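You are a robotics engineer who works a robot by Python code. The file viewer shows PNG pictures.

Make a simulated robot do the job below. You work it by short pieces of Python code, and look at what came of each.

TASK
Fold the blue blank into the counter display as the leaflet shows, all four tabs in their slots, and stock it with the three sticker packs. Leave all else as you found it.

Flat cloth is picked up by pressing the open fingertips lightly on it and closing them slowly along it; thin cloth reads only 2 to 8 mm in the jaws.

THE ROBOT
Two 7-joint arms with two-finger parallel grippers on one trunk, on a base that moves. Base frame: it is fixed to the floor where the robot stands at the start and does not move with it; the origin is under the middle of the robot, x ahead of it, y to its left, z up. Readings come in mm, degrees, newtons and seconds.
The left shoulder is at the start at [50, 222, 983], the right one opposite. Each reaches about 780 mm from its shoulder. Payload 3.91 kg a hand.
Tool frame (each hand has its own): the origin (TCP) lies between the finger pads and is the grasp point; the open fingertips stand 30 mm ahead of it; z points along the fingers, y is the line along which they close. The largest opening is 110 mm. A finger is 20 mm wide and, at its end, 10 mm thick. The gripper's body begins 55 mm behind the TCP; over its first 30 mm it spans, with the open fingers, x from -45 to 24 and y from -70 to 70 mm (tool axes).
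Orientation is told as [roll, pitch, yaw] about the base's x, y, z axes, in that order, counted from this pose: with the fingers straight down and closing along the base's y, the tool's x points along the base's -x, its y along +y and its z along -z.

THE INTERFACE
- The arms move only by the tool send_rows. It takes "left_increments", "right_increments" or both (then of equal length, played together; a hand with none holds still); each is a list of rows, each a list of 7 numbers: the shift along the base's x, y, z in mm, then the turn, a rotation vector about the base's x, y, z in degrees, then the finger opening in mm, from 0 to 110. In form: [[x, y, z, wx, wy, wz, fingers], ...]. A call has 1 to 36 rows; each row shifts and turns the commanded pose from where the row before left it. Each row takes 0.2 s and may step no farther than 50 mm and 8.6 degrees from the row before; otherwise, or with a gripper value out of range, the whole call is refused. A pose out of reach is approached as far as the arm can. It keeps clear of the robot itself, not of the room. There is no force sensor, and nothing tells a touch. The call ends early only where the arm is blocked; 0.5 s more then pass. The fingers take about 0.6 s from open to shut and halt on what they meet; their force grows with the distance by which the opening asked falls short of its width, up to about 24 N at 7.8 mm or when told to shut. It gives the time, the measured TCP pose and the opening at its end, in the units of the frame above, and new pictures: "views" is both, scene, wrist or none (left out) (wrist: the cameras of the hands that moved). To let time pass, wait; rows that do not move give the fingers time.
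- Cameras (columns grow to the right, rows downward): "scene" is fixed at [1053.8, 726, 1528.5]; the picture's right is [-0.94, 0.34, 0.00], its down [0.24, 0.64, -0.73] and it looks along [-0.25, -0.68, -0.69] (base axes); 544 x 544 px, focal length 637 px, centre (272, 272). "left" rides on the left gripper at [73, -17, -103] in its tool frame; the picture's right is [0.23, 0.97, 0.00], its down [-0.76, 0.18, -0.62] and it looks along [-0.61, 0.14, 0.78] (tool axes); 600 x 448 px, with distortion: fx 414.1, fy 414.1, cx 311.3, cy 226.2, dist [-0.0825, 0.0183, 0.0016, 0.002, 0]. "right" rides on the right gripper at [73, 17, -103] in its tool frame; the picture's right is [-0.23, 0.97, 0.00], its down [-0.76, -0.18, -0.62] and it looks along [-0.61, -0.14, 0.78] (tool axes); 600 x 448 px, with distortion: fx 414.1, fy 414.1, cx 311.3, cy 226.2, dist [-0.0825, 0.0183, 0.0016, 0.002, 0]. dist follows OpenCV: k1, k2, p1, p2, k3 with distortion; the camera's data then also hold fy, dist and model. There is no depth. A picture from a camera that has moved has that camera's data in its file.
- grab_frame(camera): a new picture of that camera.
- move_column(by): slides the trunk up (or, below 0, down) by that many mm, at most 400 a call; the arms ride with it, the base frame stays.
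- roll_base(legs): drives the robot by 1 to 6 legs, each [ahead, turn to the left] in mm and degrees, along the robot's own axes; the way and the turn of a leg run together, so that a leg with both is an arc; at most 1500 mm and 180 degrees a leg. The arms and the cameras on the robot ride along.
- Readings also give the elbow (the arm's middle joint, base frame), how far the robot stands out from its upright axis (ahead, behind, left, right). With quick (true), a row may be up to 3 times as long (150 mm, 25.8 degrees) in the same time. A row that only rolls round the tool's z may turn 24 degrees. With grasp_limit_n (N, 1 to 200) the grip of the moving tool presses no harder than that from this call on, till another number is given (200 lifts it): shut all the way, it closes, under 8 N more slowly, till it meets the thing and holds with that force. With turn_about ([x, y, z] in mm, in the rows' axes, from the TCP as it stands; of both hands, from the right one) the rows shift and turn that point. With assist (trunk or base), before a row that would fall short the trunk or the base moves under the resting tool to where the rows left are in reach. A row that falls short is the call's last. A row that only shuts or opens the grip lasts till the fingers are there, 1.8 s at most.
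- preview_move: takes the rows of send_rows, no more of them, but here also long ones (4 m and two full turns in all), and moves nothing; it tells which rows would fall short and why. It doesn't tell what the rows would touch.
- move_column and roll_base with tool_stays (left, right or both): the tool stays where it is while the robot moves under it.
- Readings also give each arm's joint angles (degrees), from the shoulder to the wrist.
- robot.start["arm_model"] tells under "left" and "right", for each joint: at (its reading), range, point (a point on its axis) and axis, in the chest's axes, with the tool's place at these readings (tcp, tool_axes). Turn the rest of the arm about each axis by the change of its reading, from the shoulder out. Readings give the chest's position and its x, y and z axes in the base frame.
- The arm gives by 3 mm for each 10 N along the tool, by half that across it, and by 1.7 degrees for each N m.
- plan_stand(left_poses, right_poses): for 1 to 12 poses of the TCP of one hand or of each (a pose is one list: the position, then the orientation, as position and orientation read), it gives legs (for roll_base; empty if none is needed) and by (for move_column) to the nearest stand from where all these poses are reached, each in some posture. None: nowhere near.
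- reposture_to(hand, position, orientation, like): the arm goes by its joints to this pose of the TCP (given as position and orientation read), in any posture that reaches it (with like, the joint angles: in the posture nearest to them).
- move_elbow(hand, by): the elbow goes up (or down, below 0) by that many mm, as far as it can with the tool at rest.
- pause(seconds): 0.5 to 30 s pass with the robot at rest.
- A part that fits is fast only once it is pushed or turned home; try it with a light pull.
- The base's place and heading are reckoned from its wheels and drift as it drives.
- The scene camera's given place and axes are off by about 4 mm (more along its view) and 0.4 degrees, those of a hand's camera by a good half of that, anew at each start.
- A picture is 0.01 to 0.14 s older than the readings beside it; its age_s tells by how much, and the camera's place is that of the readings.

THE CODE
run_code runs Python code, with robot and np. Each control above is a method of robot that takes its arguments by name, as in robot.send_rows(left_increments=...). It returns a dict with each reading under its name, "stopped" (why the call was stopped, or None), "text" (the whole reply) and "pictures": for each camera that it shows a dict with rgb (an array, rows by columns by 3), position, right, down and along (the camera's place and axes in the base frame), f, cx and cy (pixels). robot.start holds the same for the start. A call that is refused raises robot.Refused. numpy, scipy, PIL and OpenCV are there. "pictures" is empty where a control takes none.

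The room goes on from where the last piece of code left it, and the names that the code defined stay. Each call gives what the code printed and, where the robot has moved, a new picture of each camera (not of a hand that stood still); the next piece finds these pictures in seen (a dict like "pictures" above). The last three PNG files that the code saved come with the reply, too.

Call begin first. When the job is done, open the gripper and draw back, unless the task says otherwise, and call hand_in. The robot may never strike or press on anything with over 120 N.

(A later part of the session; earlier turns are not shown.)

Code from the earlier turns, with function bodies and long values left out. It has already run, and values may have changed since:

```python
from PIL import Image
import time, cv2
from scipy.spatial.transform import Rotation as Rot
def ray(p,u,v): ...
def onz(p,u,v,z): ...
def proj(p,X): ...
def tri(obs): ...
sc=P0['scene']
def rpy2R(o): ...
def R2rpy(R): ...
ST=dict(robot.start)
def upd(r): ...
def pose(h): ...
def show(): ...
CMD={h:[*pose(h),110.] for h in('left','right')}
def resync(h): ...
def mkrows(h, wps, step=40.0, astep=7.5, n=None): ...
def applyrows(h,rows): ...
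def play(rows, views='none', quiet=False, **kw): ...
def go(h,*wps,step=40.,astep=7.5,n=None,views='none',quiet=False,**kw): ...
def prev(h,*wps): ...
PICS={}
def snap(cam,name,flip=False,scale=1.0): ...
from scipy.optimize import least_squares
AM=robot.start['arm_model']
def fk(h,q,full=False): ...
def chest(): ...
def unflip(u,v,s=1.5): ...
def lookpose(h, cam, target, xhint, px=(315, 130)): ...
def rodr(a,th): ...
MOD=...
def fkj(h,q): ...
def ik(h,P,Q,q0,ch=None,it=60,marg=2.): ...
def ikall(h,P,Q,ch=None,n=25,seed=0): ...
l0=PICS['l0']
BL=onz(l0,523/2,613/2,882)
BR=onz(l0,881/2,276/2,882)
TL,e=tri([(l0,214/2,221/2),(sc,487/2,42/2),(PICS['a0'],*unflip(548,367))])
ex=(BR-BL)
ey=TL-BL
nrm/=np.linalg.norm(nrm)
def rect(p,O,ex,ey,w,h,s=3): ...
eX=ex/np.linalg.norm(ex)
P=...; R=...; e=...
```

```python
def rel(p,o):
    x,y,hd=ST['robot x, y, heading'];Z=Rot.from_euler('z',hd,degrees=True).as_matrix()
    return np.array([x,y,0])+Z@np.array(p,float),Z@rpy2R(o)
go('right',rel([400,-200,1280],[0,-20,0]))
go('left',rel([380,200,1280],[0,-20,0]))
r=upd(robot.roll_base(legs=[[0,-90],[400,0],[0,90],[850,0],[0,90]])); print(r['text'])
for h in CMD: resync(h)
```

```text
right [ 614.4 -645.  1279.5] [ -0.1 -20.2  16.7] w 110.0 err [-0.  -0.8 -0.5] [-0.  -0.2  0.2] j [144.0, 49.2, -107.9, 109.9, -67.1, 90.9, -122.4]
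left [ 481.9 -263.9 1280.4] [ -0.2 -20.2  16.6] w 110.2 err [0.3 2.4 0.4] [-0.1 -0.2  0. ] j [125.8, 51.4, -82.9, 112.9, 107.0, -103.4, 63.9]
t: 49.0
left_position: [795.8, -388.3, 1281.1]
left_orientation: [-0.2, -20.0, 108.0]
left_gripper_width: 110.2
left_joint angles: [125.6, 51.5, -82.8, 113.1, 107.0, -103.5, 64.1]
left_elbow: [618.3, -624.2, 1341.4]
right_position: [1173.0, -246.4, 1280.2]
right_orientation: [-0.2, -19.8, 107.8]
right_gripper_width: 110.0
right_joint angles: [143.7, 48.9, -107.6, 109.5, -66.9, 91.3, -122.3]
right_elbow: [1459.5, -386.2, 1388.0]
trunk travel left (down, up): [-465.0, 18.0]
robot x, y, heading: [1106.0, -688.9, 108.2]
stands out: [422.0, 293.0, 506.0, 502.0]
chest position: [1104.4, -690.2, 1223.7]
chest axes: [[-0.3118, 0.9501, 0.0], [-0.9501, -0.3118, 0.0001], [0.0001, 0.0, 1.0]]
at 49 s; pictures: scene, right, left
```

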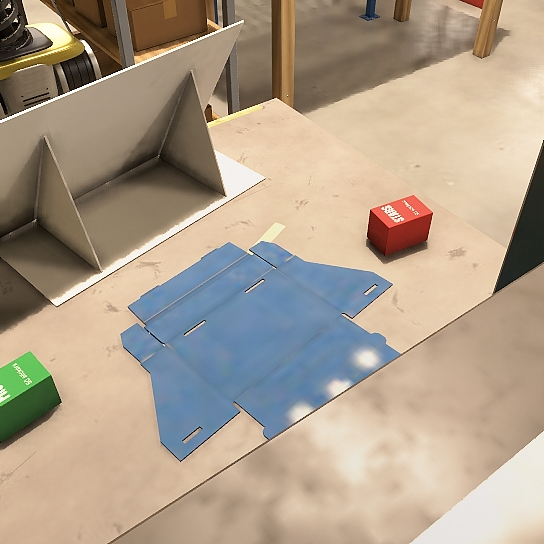

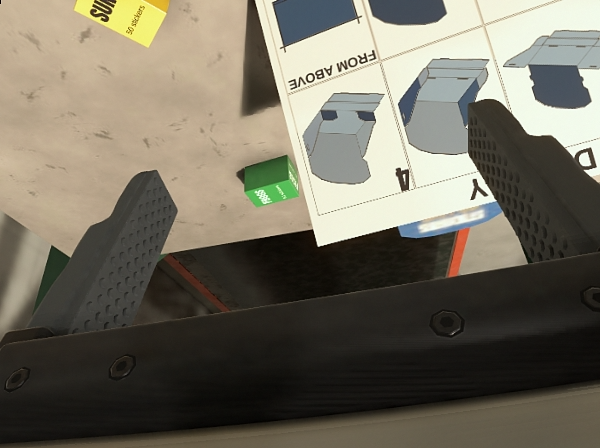

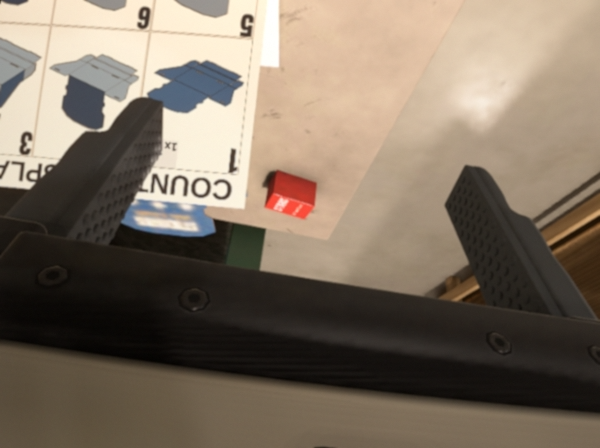

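```python
for i,(fx,fy) in enumerate([(0.75,0.62),(0.75,0.25),(0.3,0.25),(0.3,0.62)]):
    T=BL+ex*fx+ey*fy
    dv=nrm+np.array([0,0,0.6])+eX*(0.3 if fx<0.5 else 0);dv/=np.linalg.norm(dv)
    cam=T+dv*255
    P,R=lookpose('right',cam,T,[0.4,-0.8,-0.5],px=(315,130))
    q,e,_=ik('right',P,R,ST['right_joint angles']);print(P,R2rpy(R),e,q, 'clear',[(P+R@np.array([0,s*65,30])-BL)@nrm for s in(-1,1)])
```

```text
[1110.  -144.2 1160.1] [  5.4 -14.7 116.5] 0.027891056042370476 [ 121.    39.4 -111.9   90.9  -71.5   73.8 -141.7] clear [np.float64(86.04353755736915), np.float64(95.05940041741964)]
[1135.  -189.7 1062.4] [  5.4 -14.7 116.5] 0.001206660110928649 [ 116.2   47.6 -118.9  109.1  -84.    62.4 -130.8] clear [np.float64(86.04353755736908), np.float64(95.05940041741964)]
[ 988.8 -258.1 1058.3] [ 16.6 -14.8 119.7] 0.018454171361178072 [ 111.2   27.6 -113.5  105.5  -80.    51.1 -119.5] clear [np.float64(71.17618443617943), np.float64(103.26065997949999)]
[ 963.8 -212.6 1156. ] [ 16.6 -14.8 119.7] 0.0034620626641373503 [ 116.    22.8 -105.8   87.5  -65.8   64.2 -133.1] clear [np.float64(71.17618443617926), np.float64(103.26065997949983)]
at 49 s; pictures: none, as the robot has not moved
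```

```python
tl=onz(seen['left'],243,208,1146);tr=onz(seen['right'],318,246,1146)
print(tl,TL,tr,TL+ex)
off=((tl-TL)+(tr-TL-ex))/2;print(off)
if np.linalg.norm(off)<45:
  for i,(fx,fy) in enumerate([(0.75,0.62),(0.75,0.25),(0.3,0.25),(0.3,0.62)]):
    T=BL+ex*fx+ey*fy+off
    dv=nrm+np.array([0,0,0.6])+eX*(0.3 if fx<0.5 else 0);dv/=np.linalg.norm(dv)
    P,R=lookpose('right',T+dv*255,T,[0.4,-0.8,-0.5],px=(315,130))
    if i==0: go('right',([P[0]+30,P[1]-60,1260],R))
    go('right',(P,R))
    p=robot.grab_frame(camera='right')['pictures']['right'];PICS['l%d'%(i+1)]=p
  ims=[np.array(Image.fromarray(PICS['l%d'%i]['rgb'][:290]).rotate(180).resize((1200,580),Image.LANCZOS)) for i in(1,2,3,4)]
  Image.fromarray(np.vstack(ims[:2])).save('la.png');Image.fromarray(np.vstack([ims[3],ims[2]])).save('lb.png')
```

```text
[ 756.  -175.3 1146. ] [ 764.3 -182.4 1146.2] [1130.4   15.1 1146. ] [1142.1    3.  1146.2]
[-10.    9.6  -0.2]
right [1128.3 -196.4 1259.4] [  5.4 -14.3 116.6] w 110.0 err [-1.7 -1.8 -0.6] [-0.3 -0.2  0.1] j [132.1, 42.1, -105.6, 94.2, -64.1, 87.1, -138.6]
right [1096.6 -134.6 1158.7] [  5.3 -14.6 116.6] w 110.0 err [-3.4 -0.  -1.3] [-0.  -0.1  0.1] j [119.2, 36.8, -110.4, 87.3, -71.7, 74.6, -142.4]
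right [1122.5 -181.5 1063.3] [  5.3 -14.8 116.5] w 110.0 err [-2.4 -1.4  1.1] [ 0.2 -0.  -0. ] j [115.6, 45.1, -118.4, 106.4, -83.0, 62.3, -131.2]
right [ 977.6 -249.9 1056.5] [ 16.5 -14.7 119.8] w 110.0 err [-1.2 -1.4 -1.6] [-0.  -0.1  0.1] j [108.4, 26.2, -110.5, 101.9, -80.5, 53.5, -120.7]
right [ 953.  -203.6 1157.3] [ 16.5 -14.6 119.8] w 110.0 err [-0.8 -0.6  1.4] [-0.1 -0.2  0.1] j [112.9, 20.9, -102.1, 83.2, -67.9, 67.3, -133.9]
at 55 s; pictures: scene, right, la.png, lb.png
```

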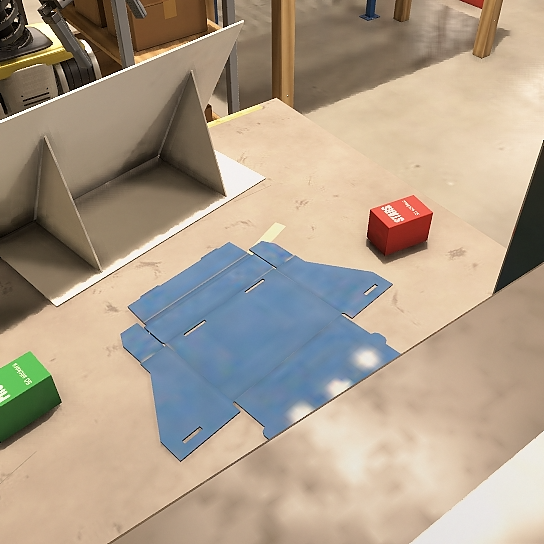

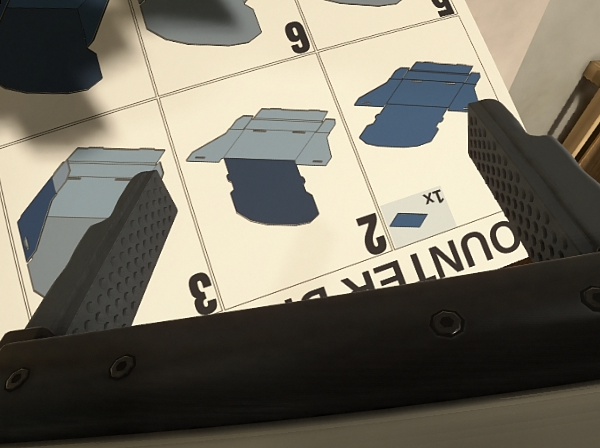

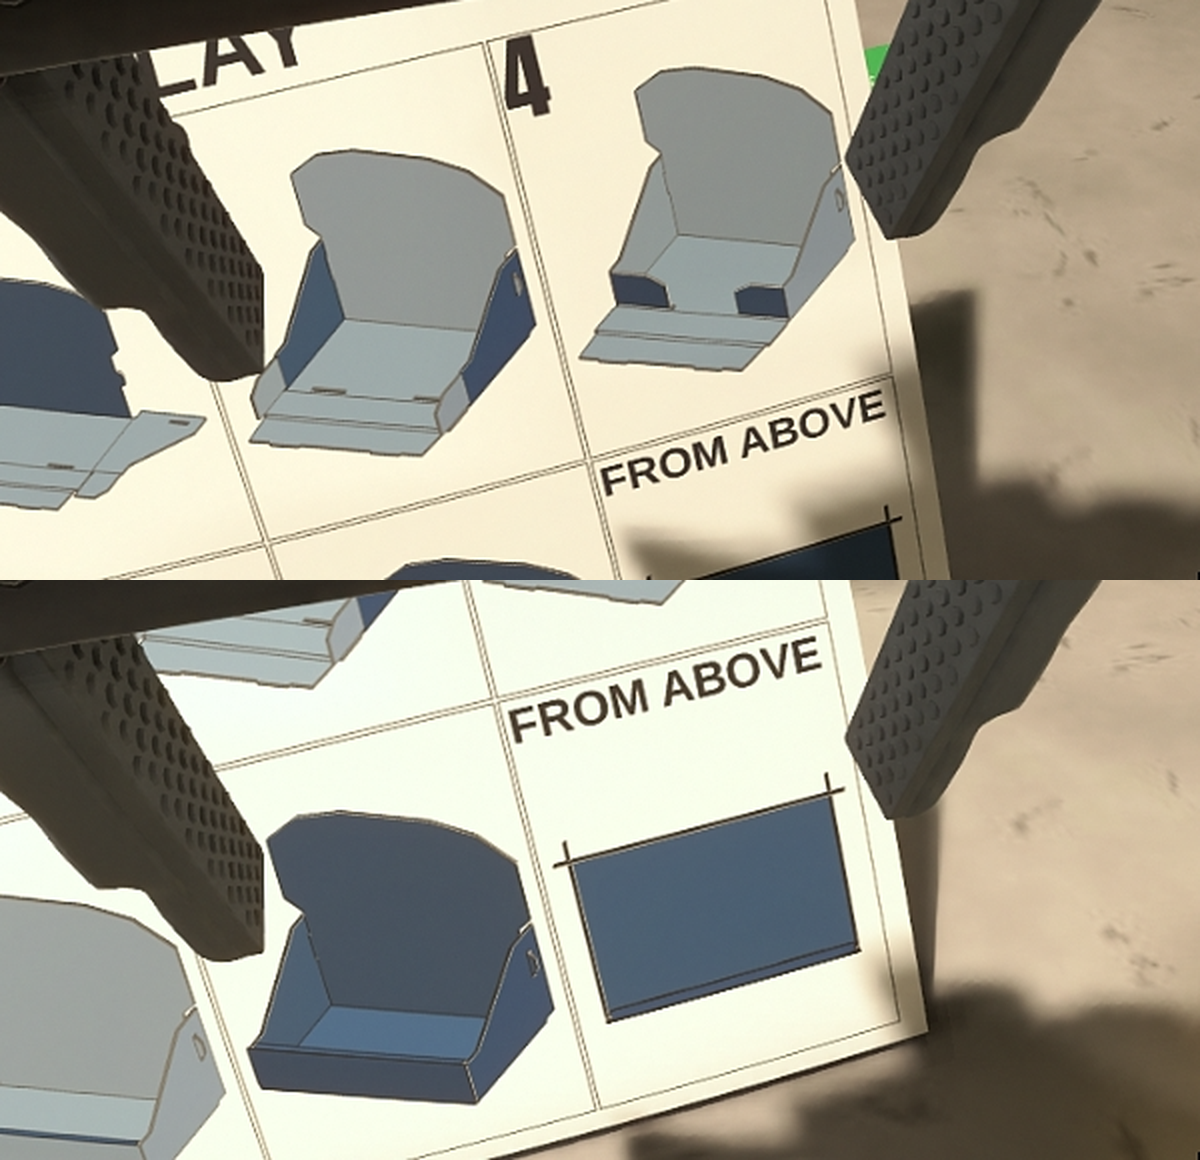

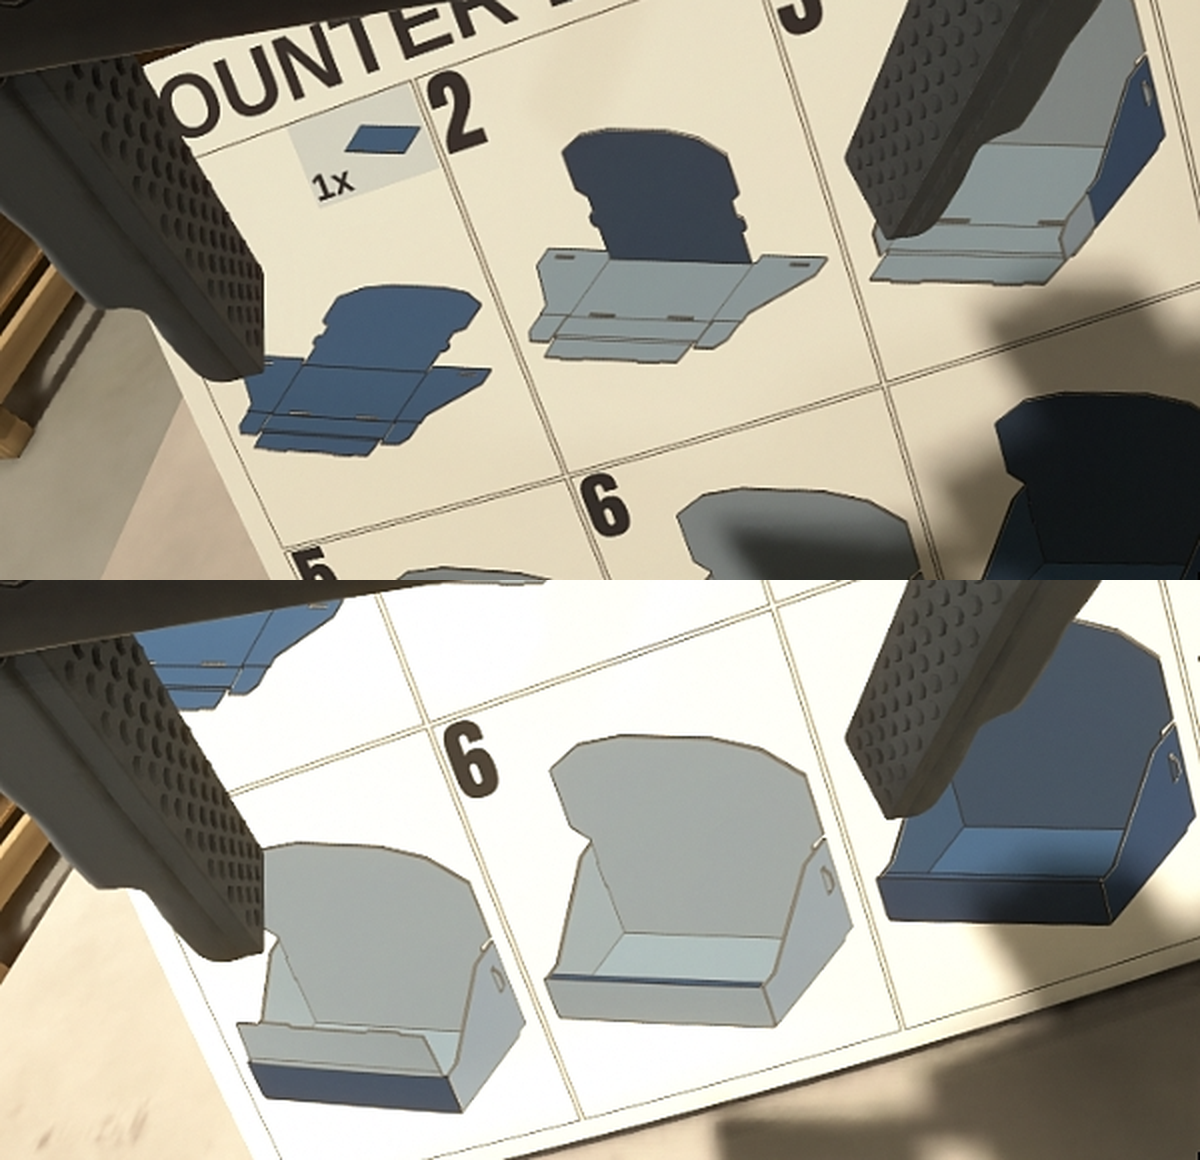

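```python
go('right',([1000,-300,1250],None),rel([380,-250,1230],[0,0,0]))
snap('right','y0',True,1.5)
go('right',rel([380,-200,1150],[0,20,0]))
snap('right','y1',True,1.5)
go('right',rel([350,-150,1100],[0,45,0]))
snap('right','y2',True,1.5)
```

```text
right [1225.2 -253.  1228.7] [  0.   -0.1 108.2] w 110.0 err [ 0.4 -3.2 -1.3] [ 0.1  0.  -0. ] j [133.9, 55.3, -106.5, 106.2, -60.9, 102.5, -129.5]
right [1175.5 -263.8 1149.4] [  0.   20.1 108.3] w 110.0 err [-1.8  1.6 -0.6] [-0.1 -0.   0.1] j [119.7, 43.5, -110.6, 99.0, -53.2, 100.1, -127.8]
right [1139.1 -309.8 1099.8] [ -0.4  45.  108.2] w 110.0 err [-0.1 -0.2 -0.2] [ 0.1 -0.3  0.3] j [107.5, 32.1, -113.2, 90.6, -39.2, 104.5, -126.1]
at 59 s; pictures: scene, right, y0.png, y1.png, y2.png
```

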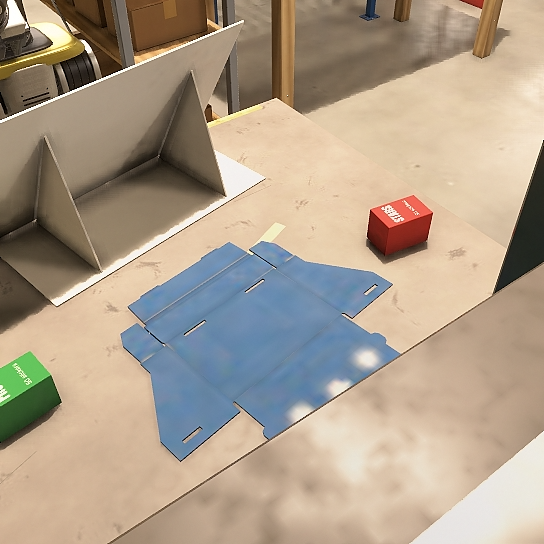

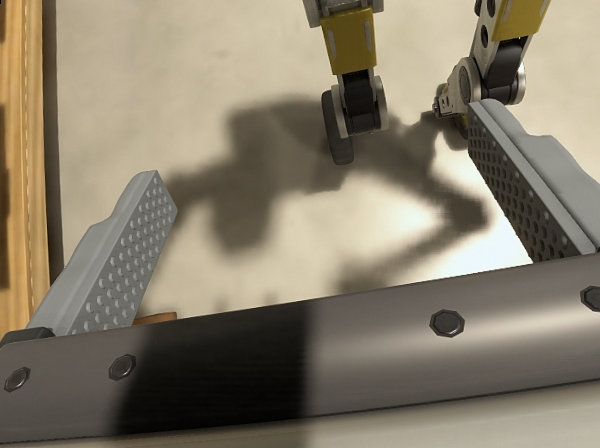

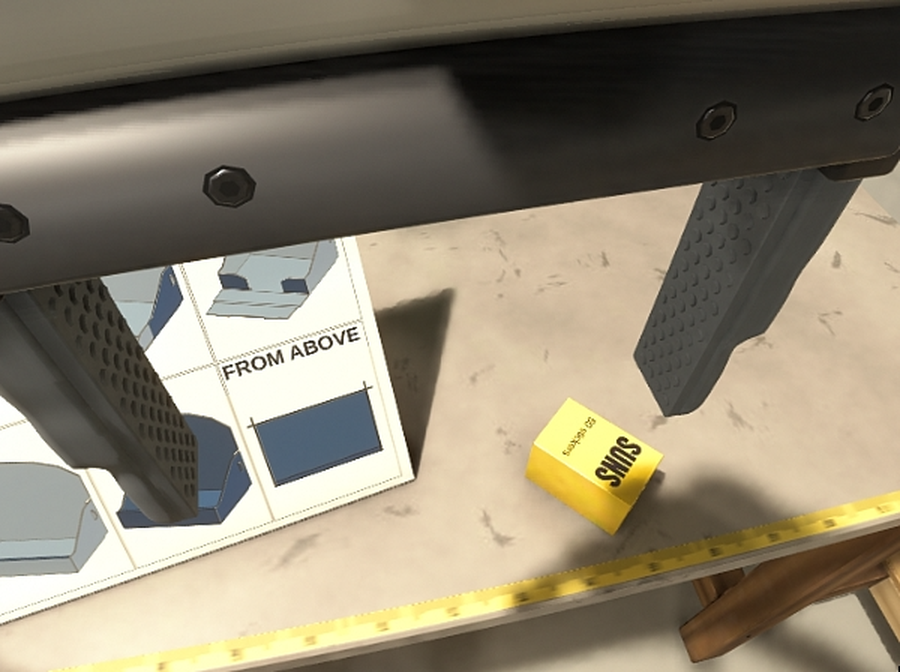

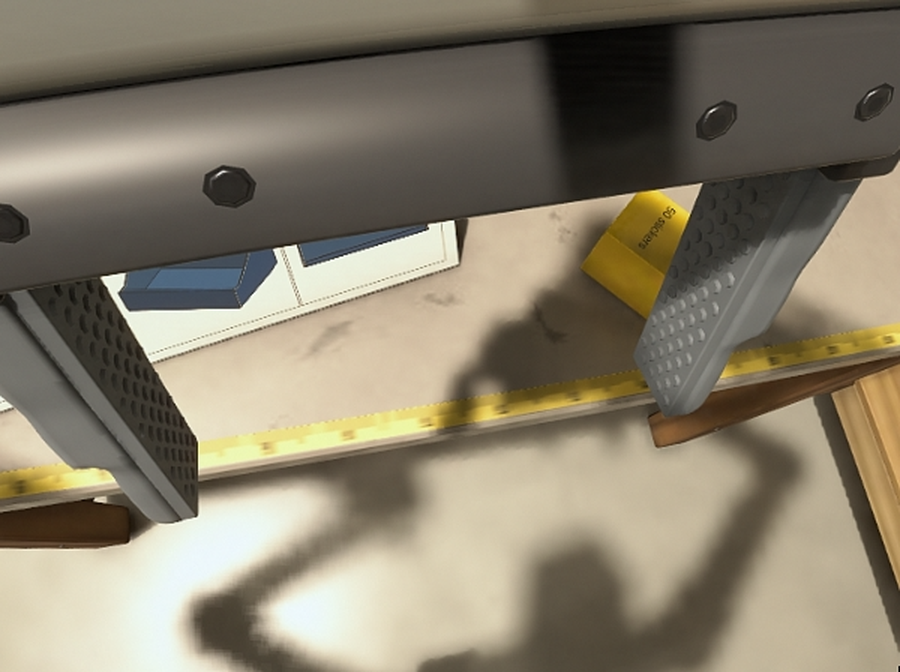

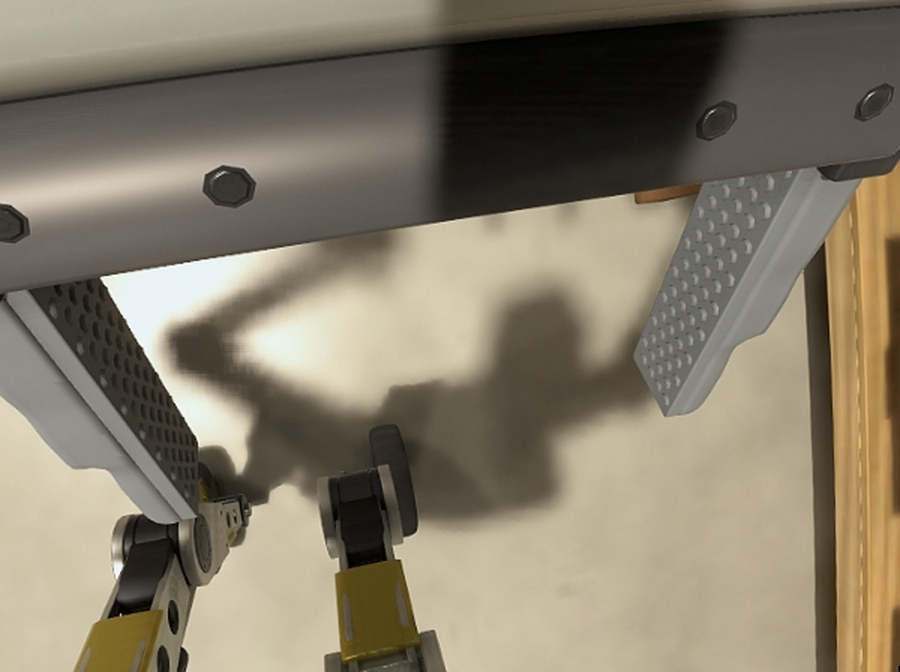

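```python
y0,y1,y2=PICS['y0'],PICS['y1'],PICS['y2']
print(tri([(y0,*unflip(533,445)),(y1,*unflip(606,231))]),tri([(y0,*unflip(526,476)),(y1,*unflip(583,267))]))
print(tri([(y0,*unflip(414,480)),(y1,*unflip(459,264))]))
for z in(925,930):
    c=[onz(y0,*unflip(u,v),z) for u,v in[(569,398),(663,456),(626,504),(533,445)]]
    print(z,c,[round(np.linalg.norm(c[i]-c[i-1]),1) for i in range(4)],np.mean(c,0),np.degrees(np.arctan2(*(c[1]-c[0]+c[2]-c[3])[1::-1])))
print([onz(y0,*unflip(u,v),880) for u,v in[(613,534),(526,476)]])
print('wheel',onz(y2,*unflip(385,425),80),'bench shelf',onz(y2,*unflip(838,400),250),onz(y2,*unflip(835,650),250))
for z in(925,930):
    c=[onz(sc,u/2,v/2,z) for u,v in[(739,418),(828,391),(866,428),(775,456)]]
    print('red',z,c,[round(np.linalg.norm(c[i]-c[i-1]),1) for i in range(4)],np.mean(c,0))
    c=[onz(sc,u/2,v/2,z) for u,v in[(63,703),(101,746),(0,727),(0,803)]]
    print('green',z,c)
print(onz(sc,773/2,511/2,880),onz(sc,123/2,805/2,880))
```

```text
(array([1282.1, -110.2,  943. ]), [2.2, 2.2]) (array([1283.4, -110.3,  892.4]), [1.7, 1.7])
(array([1198. , -121.9,  895.2]), [2.0, 2.0])
925 [array([1313.1,  -59.5,  925. ]), array([1380.3, -104.6,  925. ]), array([1349.3, -144.1,  925. ]), array([1284.7, -102.8,  925. ])] [np.float64(51.8), np.float64(81.0), np.float64(50.2), np.float64(76.6)] [1331.8 -102.8  925. ] -33.23678633234344
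930 [array([1312. ,  -62.8,  930. ]), array([1378.5, -107.3,  930. ]), array([1347.8, -146.4,  930. ]), array([1284. , -105.6,  930. ])] [np.float64(51.2), np.float64(80.0), np.float64(49.6), np.float64(75.7)] [1330.6 -105.5  930. ] -33.23678633234342
[array([1350.3, -148.8,  880. ]), array([1284.9, -106.2,  880. ])]
wheel [1260.2 -565.3   80. ] bench shelf [2086.7 -385.   250. ] [2221.2 -894.2  250. ]
red 925 [array([643.7,  45.1, 925. ]), array([562.1,  38.1, 925. ]), array([558.2,  89.7, 925. ]), array([639.2,  95.8, 925. ])] [np.float64(50.9), np.float64(81.9), np.float64(51.8), np.float64(81.2)] [600.8  67.2 925. ]
green 925 [array([1157.4,  157.6,  925. ]), array([1139.1,  199.1,  925. ]), array([1194.4,  163.7,  925. ]), array([1197.3,  220.7,  925. ])]
red 930 [array([647.1,  50.8, 930. ]), array([566.1,  43.8, 930. ]), array([562.3,  95. , 930. ]), array([642.6, 101. , 930. ])] [np.float64(50.5), np.float64(81.3), np.float64(51.3), np.float64(80.5)] [604.6  72.6 930. ]
green 930 [array([1156.5,  162.3,  930. ]), array([1138.4,  203.4,  930. ]), array([1193.2,  168.3,  930. ]), array([1196.1,  224.9,  930. ])]
[640.6 107.1 880. ] [1137.7  210.4  880. ]
at 59 s; pictures: none, as the robot has not moved
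```

```python
go('right',rel([380,-200,1280],[0,-10,0]))
r=upd(robot.roll_base(legs=[[0,-90],[350,0],[0,110],[70,0]])); show(); print(ST['stands out'])
for h in CMD: resync(h)
```

```text
right [1177.5 -264.  1278.4] [  0.3 -10.  108.1] w 110.0 err [ 0.2  1.4 -1.6] [-0.1  0.3 -0. ] j [138.7, 48.4, -102.2, 105.9, -60.8, 99.3, -122.7]
left [1024.6, -329.2, 1279.8] [-0.2, -20.0, 123.5] w 110.2 j [125.5, 51.4, -82.7, 113.1, 106.9, -103.5, 64.1] el [916.9, -607.9, 1342.5]
right [1357.7, -105.1, 1277.9] [0.2, -9.9, 123.7] w 110.0 j [138.5, 48.3, -102.1, 105.8, -60.8, 99.4, -122.7] el [1653.3, -133.3, 1380.2]
t 72.9 base [1401.5, -535.0, 123.5] chest [1402.0, -536.3, 1222.2] stop None
[416.0, 293.0, 506.0, 498.0]
at 73 s; pictures: scene, right, left
```

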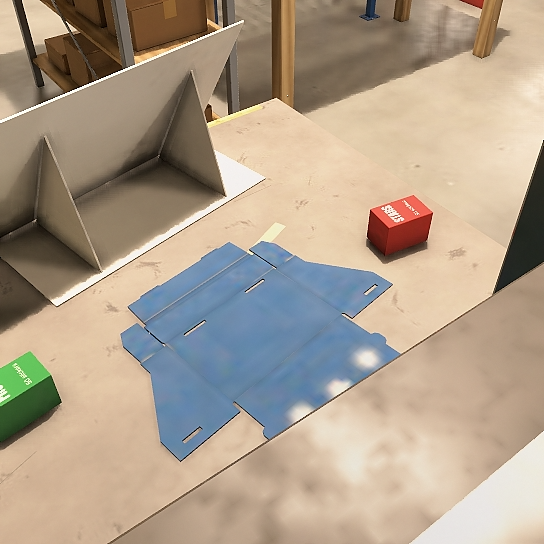

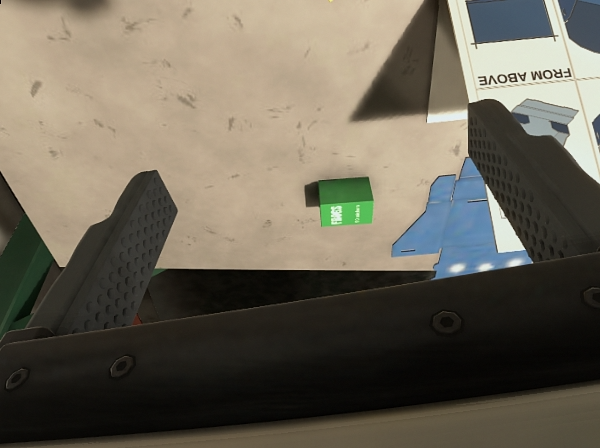

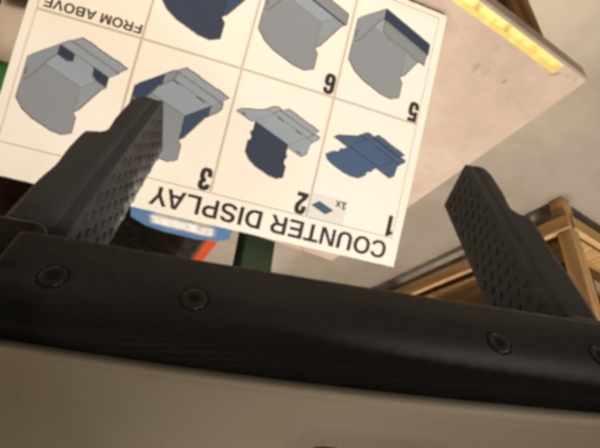

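```python
PICS['g0']=seen['right']
g0=PICS['g0']
c=[onz(g0,u,v,938) for u,v in[(321,203),(372,200),(372,223),(321,226)]];print(c)
P,R=lookpose('right',[1330,60,1200],np.mean(c,0),[0.6,-0.8,0],px=(315,130))
print(P,R2rpy(R));prev('right',(P,R))
go('right',(P,R))
snap('right','g1',True,2)
```

```text
[array([1212.9,  199.8,  938. ]), array([1144.1,  170.3,  938. ]), array([1121.2,  215.3,  938. ]), array([1194.1,  246.6,  938. ])]
[1268.9  135.4 1116.5] [ 14.8 -14.  124.6]
every row is in reach
right [1269.6  133.7 1115.6] [ 14.7 -14.2 124.9] w 110.0 err [ 0.7 -1.7 -0.9] [0.2 0.  0.2] j [102.9, 32.9, -103.2, 49.1, -66.6, 75.6, -168.9]
at 75 s; pictures: scene, right, g1.png
```

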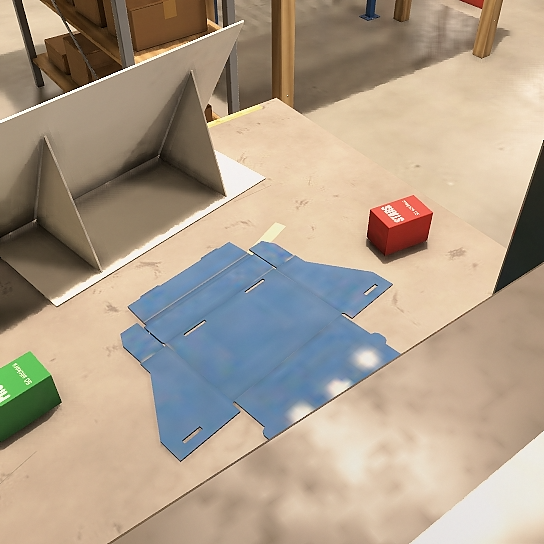

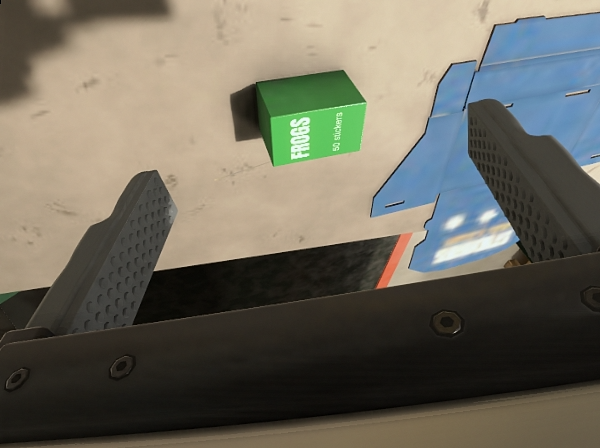

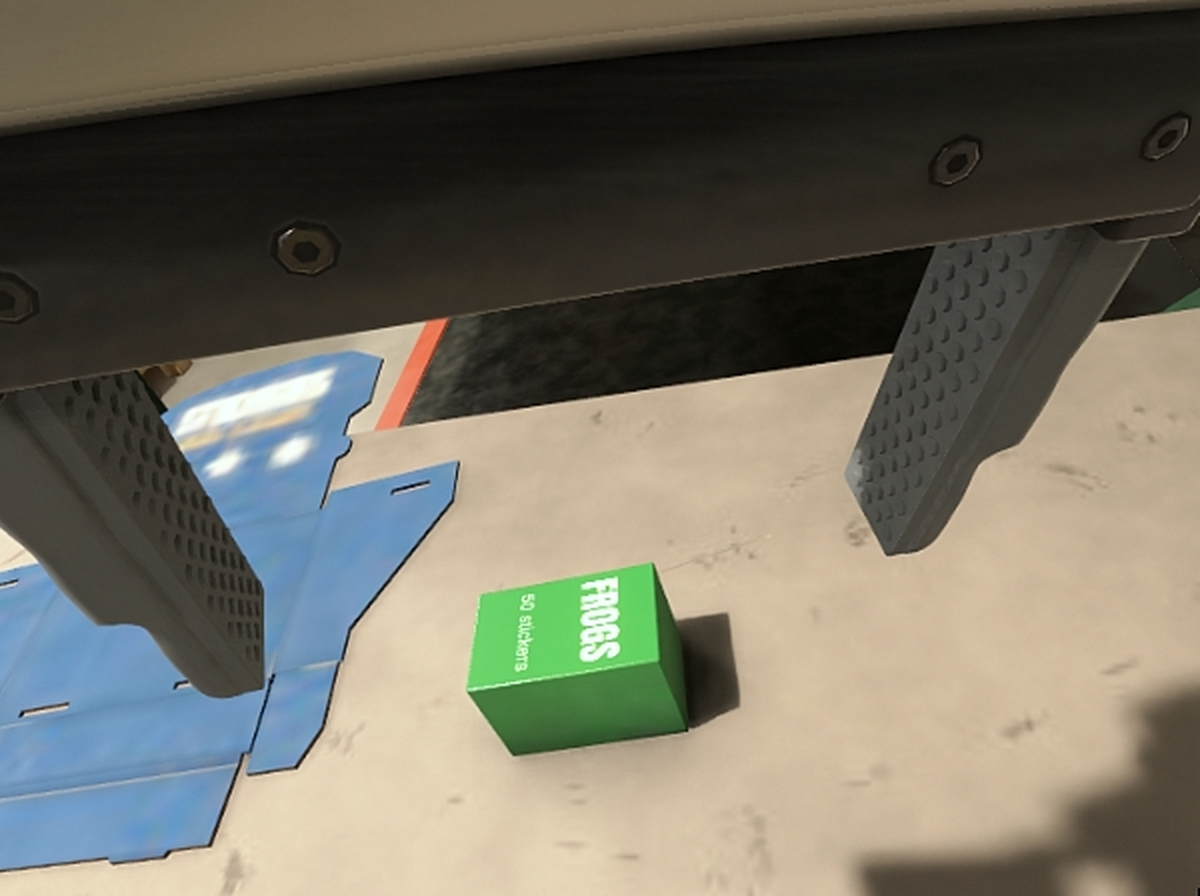

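```python
g1=PICS['g1']
def fitbox(obs,x0,fix={}):
    # obs: (pic,u,v,(sx,sy,top)); params x,y,yaw,L,W,H,z0
    names=['x','y','yaw','L','W','H','z0']
    def res(p):
        Z=Rot.from_euler('z',p[2],degrees=True).as_matrix();out=[]
        for pic,u,v,(a,b,t) in obs:
            X=np.array([p[0],p[1],p[6]])+Z@np.array([a*p[3]/2,b*p[4]/2,t*p[5]])
            out+=list(proj(pic,X)[0]-[u,v])
        for k,val in fix.items(): out.append((p[names.index(k)]-val)*10)
        return out
    s=least_squares(res,x0);print(dict(zip(names,np.round(s.x,1).tolist())),'rms',np.sqrt(np.mean(s.fun**2)).round(2));return s.x
u2=lambda u,v:unflip(u,v,2)
G=fitbox([(g0,321,203,(1,-1,1)),(g0,372,200,(-1,-1,1)),(g0,372,223,(-1,1,1)),(g0,321,226,(1,1,1)),(g0,319,180,(1,-1,0)),(g0,369,177,(-1,-1,0)),
 (g1,*u2(659,660),(1,-1,1)),(g1,*u2(467,690),(-1,-1,1)),(g1,*u2(480,594),(-1,1,1)),(g1,*u2(653,563),(1,1,1)),(g1,*u2(687,731),(1,-1,0)),(g1,*u2(514,755),(-1,-1,0))],[1170,200,20,78,50,50,885])
for yaw in(G[2]+90,G[2]):
  for tilt in(0,20,35,45):
    if yaw>G[2]+1: R=rpy2R([0,-tilt,yaw])
    else: R=rpy2R([tilt,0,yaw])
    P=np.array([G[0],G[1],G[6]+35])
    for dz in(0,-100):
        c,C=chest();s=ikall('right',P,R,(c+[0,0,dz],C),n=10)
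        print(round(yaw),tilt,dz,len(s),s[0] if s else '')
```

```text
{'x': 1164.0, 'y': 211.9, 'yaw': 23.9, 'L': 78.4, 'W': 49.1, 'H': 53.6, 'z0': 882.4} rms 0.96
114 0 0 0 
114 0 -100 0 
114 20 0 0 
114 20 -100 0 
114 35 0 0 
114 35 -100 0 
114 45 0 0 
114 45 -100 7 (array([  75.8,   10.1,  -61.9,   29.6, -142.4,   50.3, -145.6]), np.float64(21.58372982253286), array([1426.8, -110.5, 1062.2]))
24 0 0 0 
24 0 -100 0 
24 20 0 0 
24 20 -100 0 
24 35 0 0 
24 35 -100 0 
24 45 0 0 
24 45 -100 6 (array([  91.9,    8.5, -130. ,   29.6,  -84.2,   35.1,  -45.9]), np.float64(16.984690308355823), array([1417.4, -107.8, 1122.7]))
at 75 s; pictures: none, as the robot has not moved
```

```python
go('left',rel([300,220,1300],[0,-20,0]))
go('right',([1370,-60,1250],[0,-40,114]))
r=upd(robot.move_column(by=-100))
for h in CMD: resync(h)
show()
Rg=rpy2R([0,-45,113.9])@Rot.from_euler('z',180,degrees=True).as_matrix()
Pg=np.array([G[0],G[1],G[6]+36])
for s in ikall('right',Pg,Rg,n=20)[:6]: print(s)
for s in ikall('right',Pg-Rg[:,2]*120+[0,0,30],Rg,n=20)[:6]: print('pre',s)
```

```text
left [1051.  -407.6 1300. ] [ -0.3 -20.1 123.5] w 110.2 err [-1.3 -1.6  0. ] [ 0.2 -0.2 -0.1] j [131.7, 58.7, -75.8, 122.8, 118.5, -109.9, 70.5]
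right [1371.7  -62.1 1251.8] [  0.  -40.1 114.1] w 110.0 err [ 1.7 -2.1  1.8] [0.1 0.  0.1] j [140.8, 60.0, -106.8, 127.1, -92.4, 86.6, -106.1]
left [1053.9, -406.9, 1200.6] [-0.1, -20.2, 123.5] w 110.2 j [132.8, 58.6, -77.1, 122.6, 118.8, -109.5, 70.2] el [919.7, -650.0, 1244.6]
right [1371.1, -62.5, 1153.1] [-0.1, -40.0, 114.2] w 110.0 j [140.5, 59.8, -106.7, 126.7, -92.3, 86.5, -106.3] el [1704.4, -140.5, 1248.8]
t 79.6 base [1401.3, -534.7, 123.5] chest [1402.2, -535.6, 1124.0] stop None
(array([  72.2,    7. ,  -42.1,   29.5,   21.9,  -53.1, -151.2]), np.float64(20.755669833485058), array([1418.8, -118.9, 1047.1]))
(array([  72.6,    7.4,  -44.3,   29.4, -156.3,   52.8,   29.4]), np.float64(7.7335422041753645), array([1419.8, -117.9, 1048.7]))
(array([ 68.8,  -6.6,  14.6,  29.6, 156.4,  52.9,  10.6]), np.float64(7.641265593746823), array([1377.6, -151.5, 1034.8]))
(array([ 88.3, -16.3, 112. ,  29.5,  73.1,  32.7,  -3. ]), np.float64(6.667815722733188), array([1343.1, -165.6, 1107.8]))
(array([  94.2,    6.3, -141.6,   29.5,  -71.8,   32.4,   42.8]), np.float64(5.417819380934162), array([1410.8, -111.9, 1130.3]))
(array([  68.8,   -6.3,   13.4,   29.5,  -22.7,  -53. , -169. ]), np.float64(2.9677713498658136), array([1378.5, -150.7, 1034.9]))
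pre (array([  68.3,   20.1,  -40.8,   74.1,   24.4,  -85.5, -142.3]), np.float64(29.54729399924942), array([1484.6,  -96.5, 1033.1]))
pre (array([ 59.7, -15.6,  13.2,  74. , 154.8,  85.2,  -0.4]), np.float64(7.373777605977226), array([1352.8, -197.8,  995.6]))
pre (array([  67.6,   19.2,  -39.1,   74. , -157. ,   85.9,   36.6]), np.float64(7.015833100126542), array([1481.3,  -98.6, 1029.7]))
pre (array([ 124.2,   17.3, -144.7,   74.1,  -89.1,   37.9,   70. ]), np.float64(2.2543903494153597), array([1486.6, -122.1, 1272.1]))
pre (array([  58.6,   -5.1,   -1.5,   74.1,  -11.5,  -88.6, -170. ]), np.float64(2.0), array([1390.6, -166.5,  986.6]))
at 80 s; pictures: scene, right, left
```

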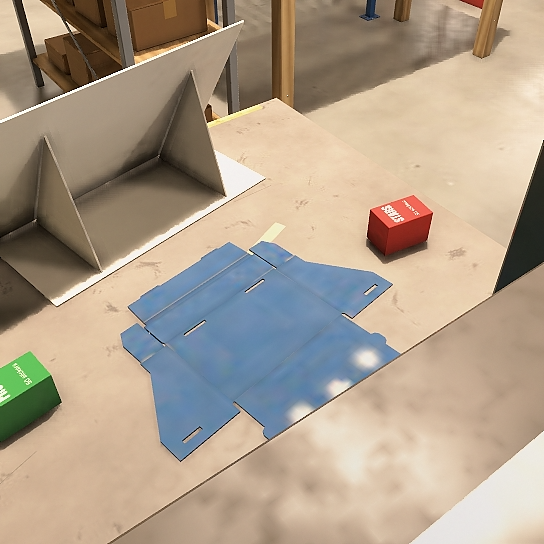

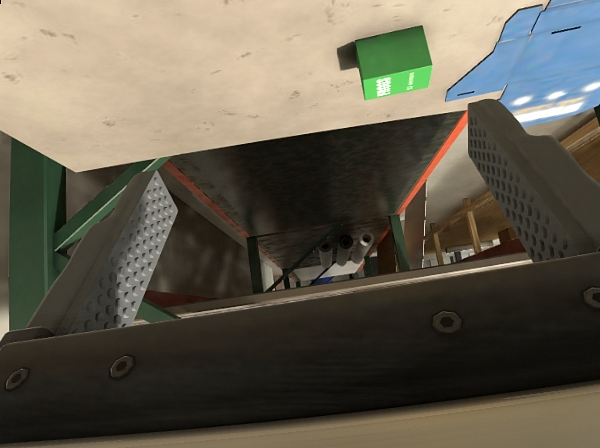

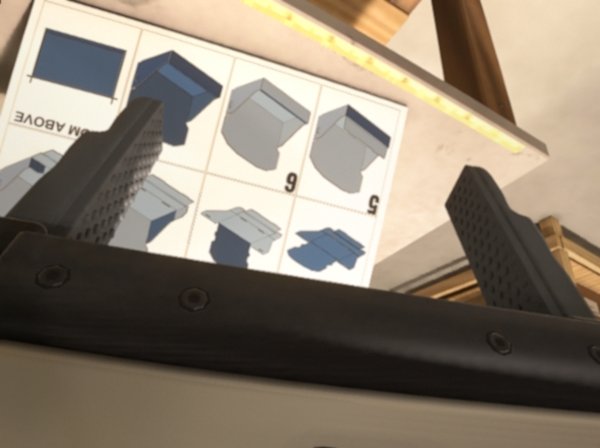

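```python
def rz(a): return Rot.from_euler('z',a,degrees=True).as_matrix()
def rx(a): return Rot.from_euler('x',a,degrees=True).as_matrix()
def ry(a): return Rot.from_euler('y',a,degrees=True).as_matrix()
Rc=CMD['right'][1]
go('right',(None,Rc@rz(90)),(None,Rc@rz(179)),astep=20)
prev('right',(Pg-Rg[:,2]*90+[0,0,20],Rg),(Pg,Rg))
go('right',(Pg-Rg[:,2]*90+[0,0,20],Rg))
p=snap('right','g2',False,1.5)
def boxpts(G): 
    return np.array([np.array([G[0],G[1],G[6]])+rz(G[2])@np.array([a*G[3]/2,b*G[4]/2,t*G[5]]) for t in(1,0) for a,b in[(1,-1),(-1,-1),(-1,1),(1,1)]])
print(proj(p,boxpts(G)))
```

```text
right [1371.   -62.8 1152.8] [  0.9  40.2 -64.7] w 110.0 err [-0.1 -0.3 -0.3] [ 0.2  0.1 -0.2] j [139.2, 59.9, -105.1, 126.9, -92.9, 87.4, 73.1]
every row is in reach
right [1192.1  156.3  999.7] [  0.   44.8 -66.2] w 110.0 err [ 2.3  2.6 -2.4] [-0.2 -0.1 -0.1] j [103.8, 26.3, -113.3, 66.5, -111.1, 52.5, 62.8]
[[398.8 131.2]
 [238.1 164.8]
 [225.4  72.8]
 [378.8  35.7]
 [394.6 159.9]
 [267.1 185.3]
 [255.9 110.6]
 [379.   82.9]]
at 84 s; pictures: scene, right, g2.png
```

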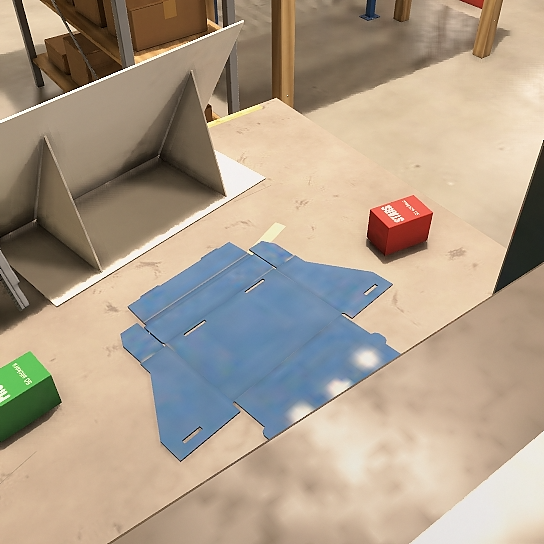

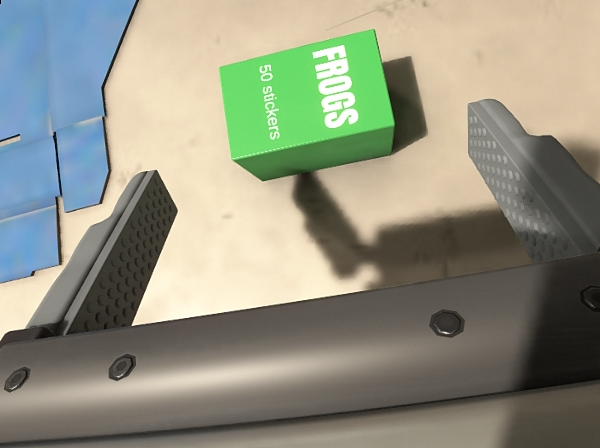

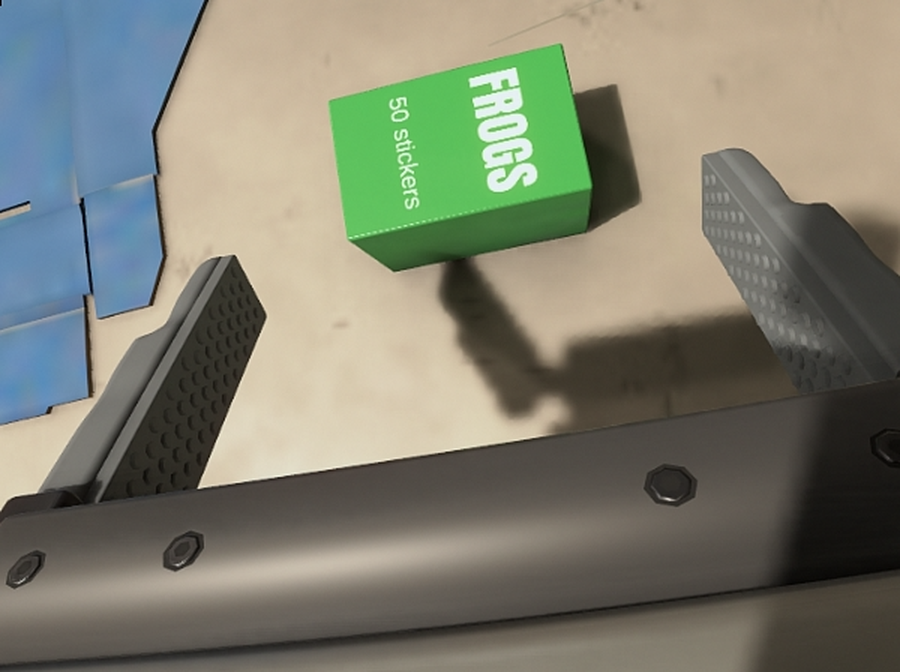

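```python
def grip(h,w,lim=None,extra=1,**kw):
    rows=[[0,0,0,0,0,0,float(w)]]*(1+extra)
    if lim: kw['grasp_limit_n']=lim
    return play({h:[list(r) for r in rows]},**kw)
Pg2=Pg+[-1,1,2]-np.array([Rg[0,2],Rg[1,2],0])*8
go('right',(Pg2,Rg),step=20)
grip('right',0,lim=14)
go('right',(Pg2+[0,0,60]-Rg[:,2]*40,None),step=20)
```

```text
right [1165.9  206.8  920.2] [ -0.2  44.8 -66.3] w 110.0 err [ 0.6 -0.9 -0.2] [-0.2  0.  -0.1] j [88.7, 13.0, -109.8, 34.0, -105.2, 41.3, 46.4]
right [1166.   207.1  920.4] [ -0.2  44.8 -66.1] w 79.1 err [ 0.7 -0.6 -0. ] [-0.2  0.   0.1] j [88.7, 13.0, -109.8, 34.1, -105.2, 41.3, 46.4]
right [1176.4  182.4 1008. ] [ -0.2  45.  -66.2] w 43.2 err [-0.4  0.6 -0.7] [-0.1  0.1  0. ] j [100.6, 21.2, -109.6, 53.0, -107.1, 51.2, 53.0]
at 90 s; pictures: scene, right
```

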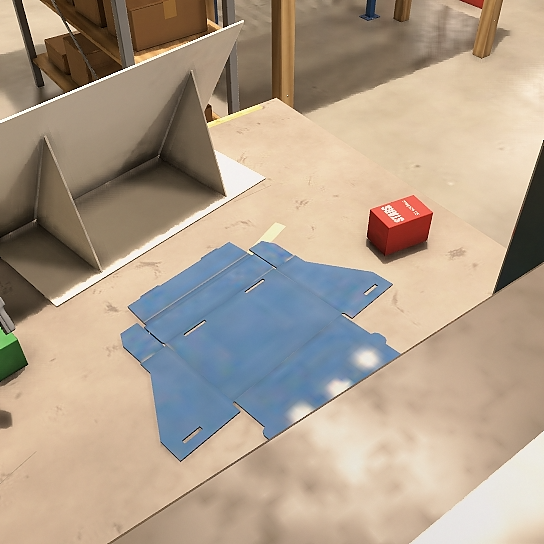

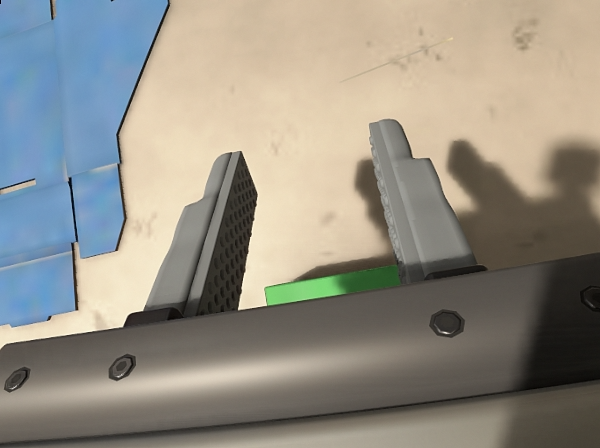

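```python
r=upd(robot.pause(seconds=1));print(r['text'])
grip('right',110,lim=200)
go('right',(CMD['right'][0]+[25,-55,30],None))
p=snap('right','g3',False,1.5)
print(proj(p,boxpts(G)))
```

```text
t: 92.3
left_position: [1053.6, -406.8, 1200.3]
left_orientation: [-0.2, -20.2, 123.5]
left_gripper_width: 110.2
left_joint angles: [132.8, 58.6, -77.1, 122.4, 118.8, -109.5, 70.2]
left_elbow: [918.7, -649.1, 1243.5]
right_position: [1176.3, 182.1, 1008.0]
right_orientation: [-0.2, 45.0, -66.2]
right_gripper_width: 0.0
right_joint angles: [100.6, 21.3, -109.5, 53.1, -107.2, 51.3, 53.1]
right_elbow: [1476.9, -87.9, 1169.8]
trunk travel left (down, up): [-365.0, 117.0]
robot x, y, heading: [1401.3, -534.7, 123.5]
stands out: [752.0, 293.0, 530.0, 383.0]
chest position: [1402.0, -536.0, 1123.4]
chest axes: [[-0.5552, 0.8317, 0.0], [-0.8317, -0.5552, 0.0], [0.0, 0.0, 1.0]]
right [1176.3  182.1 1008. ] [ -0.2  45.  -66.2] w 109.6 err [-0.5  0.3 -0.7] [-0.1  0.1  0. ] j [100.6, 21.3, -109.5, 53.1, -107.2, 51.3, 53.1]
right [1202.3  128.9 1038. ] [ -0.2  45.1 -66.2] w 109.6 err [ 0.5  2.1 -0.7] [0.  0.2 0. ] j [109.1, 30.3, -112.4, 76.4, -111.7, 57.5, 66.2]
[[389.4 105.9]
 [255.6 134.8]
 [244.8  58.9]
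 [373.2  27.8]
 [387.9 135.8]
 [277.8 158.4]
 [268.1  94.6]
 [374.7  70.3]]
at 94 s; pictures: scene, right, g3.png
```

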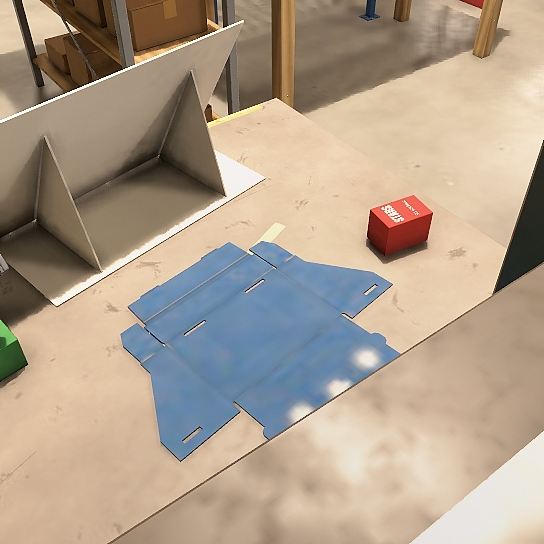

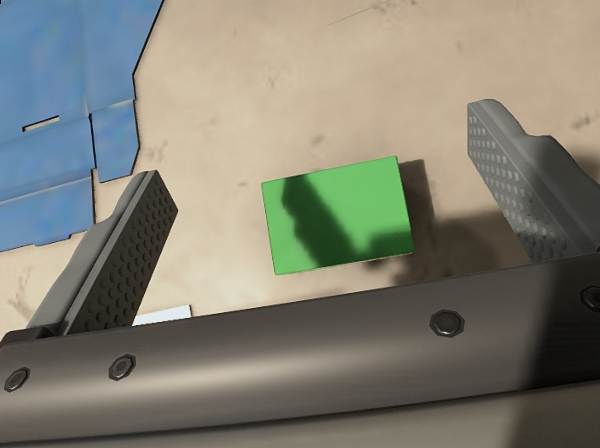

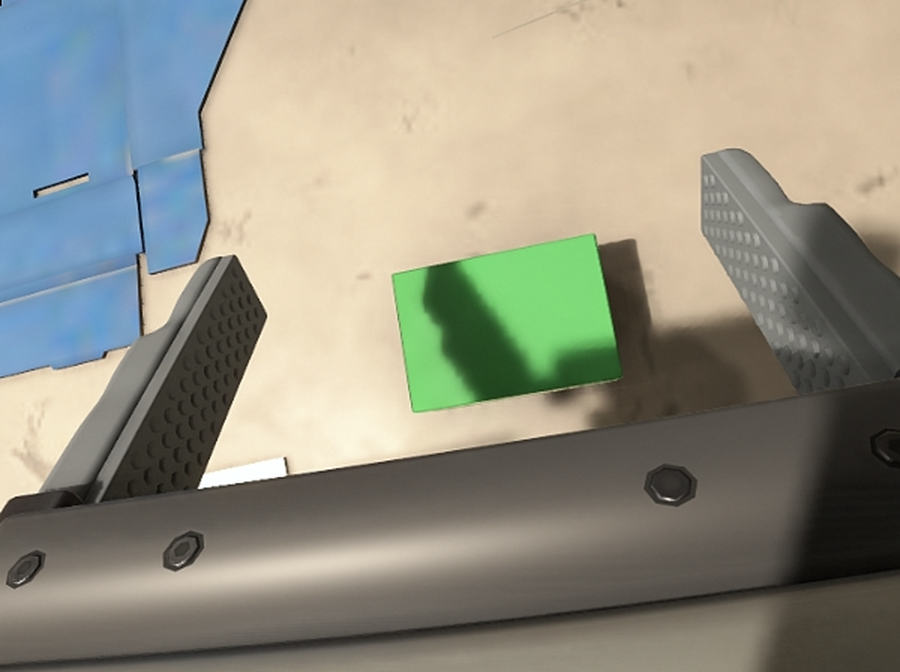

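```python
g3=PICS['g3']
G2=fitbox([(g3,u/1.5,v/1.5,k) for u,v,k in[(621,378,(1,-1,1)),(413,412,(-1,-1,1)),(392,274,(-1,1,1)),(595,234,(1,1,1))]],[1190,160,24,78,53,49,882.4],fix=dict(H=49,z0=883))
Rg=rpy2R([0,-40,G2[2]+90])@rz(180)
Pg=np.array([G2[0],G2[1],883+36])-np.array([Rg[0,2],Rg[1,2],0])*8
prev('right',(Pg-Rg[:,2]*70+[0,0,20],Rg),(Pg,Rg))
go('right',(Pg-Rg[:,2]*70+[0,0,20],Rg))
go('right',(Pg,Rg),step=20)
grip('right',71,extra=3)
grip('right',71,extra=1,views='wrist')
```

```text
{'x': 1194.9, 'y': 138.4, 'yaw': 23.7, 'L': 78.5, 'W': 54.1, 'H': 49.0, 'z0': 883.0} rms 0.26
every row is in reach
right [1215.4   91.9  992.3] [ -0.2  40.2 -66.6] w 109.6 err [ 0.4 -0.6 -0.3] [ 0.1  0.2 -0.2] j [106.9, 32.7, -113.4, 84.8, -113.1, 60.0, 72.4]
right [1198.2  133.2  918.3] [ -0.2  39.9 -66.6] w 109.6 err [ 1.3 -0.5 -0.7] [-0.2  0.1 -0.2] j [97.6, 26.2, -116.0, 68.9, -113.8, 50.0, 68.7]
right [1198.4  133.4  918.4] [ -0.1  39.9 -66.5] w 79.0 err [ 1.5 -0.3 -0.6] [-0.1  0.  -0.2] j [97.6, 26.3, -116.0, 68.9, -113.8, 50.0, 68.6]
right [1198.4  133.4  918.4] [ -0.1  39.9 -66.5] w 79.0 err [ 1.5 -0.3 -0.6] [-0.1  0.  -0.2] j [97.6, 26.3, -116.0, 68.9, -113.8, 50.0, 68.6]
at 98 s; pictures: scene, right
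```

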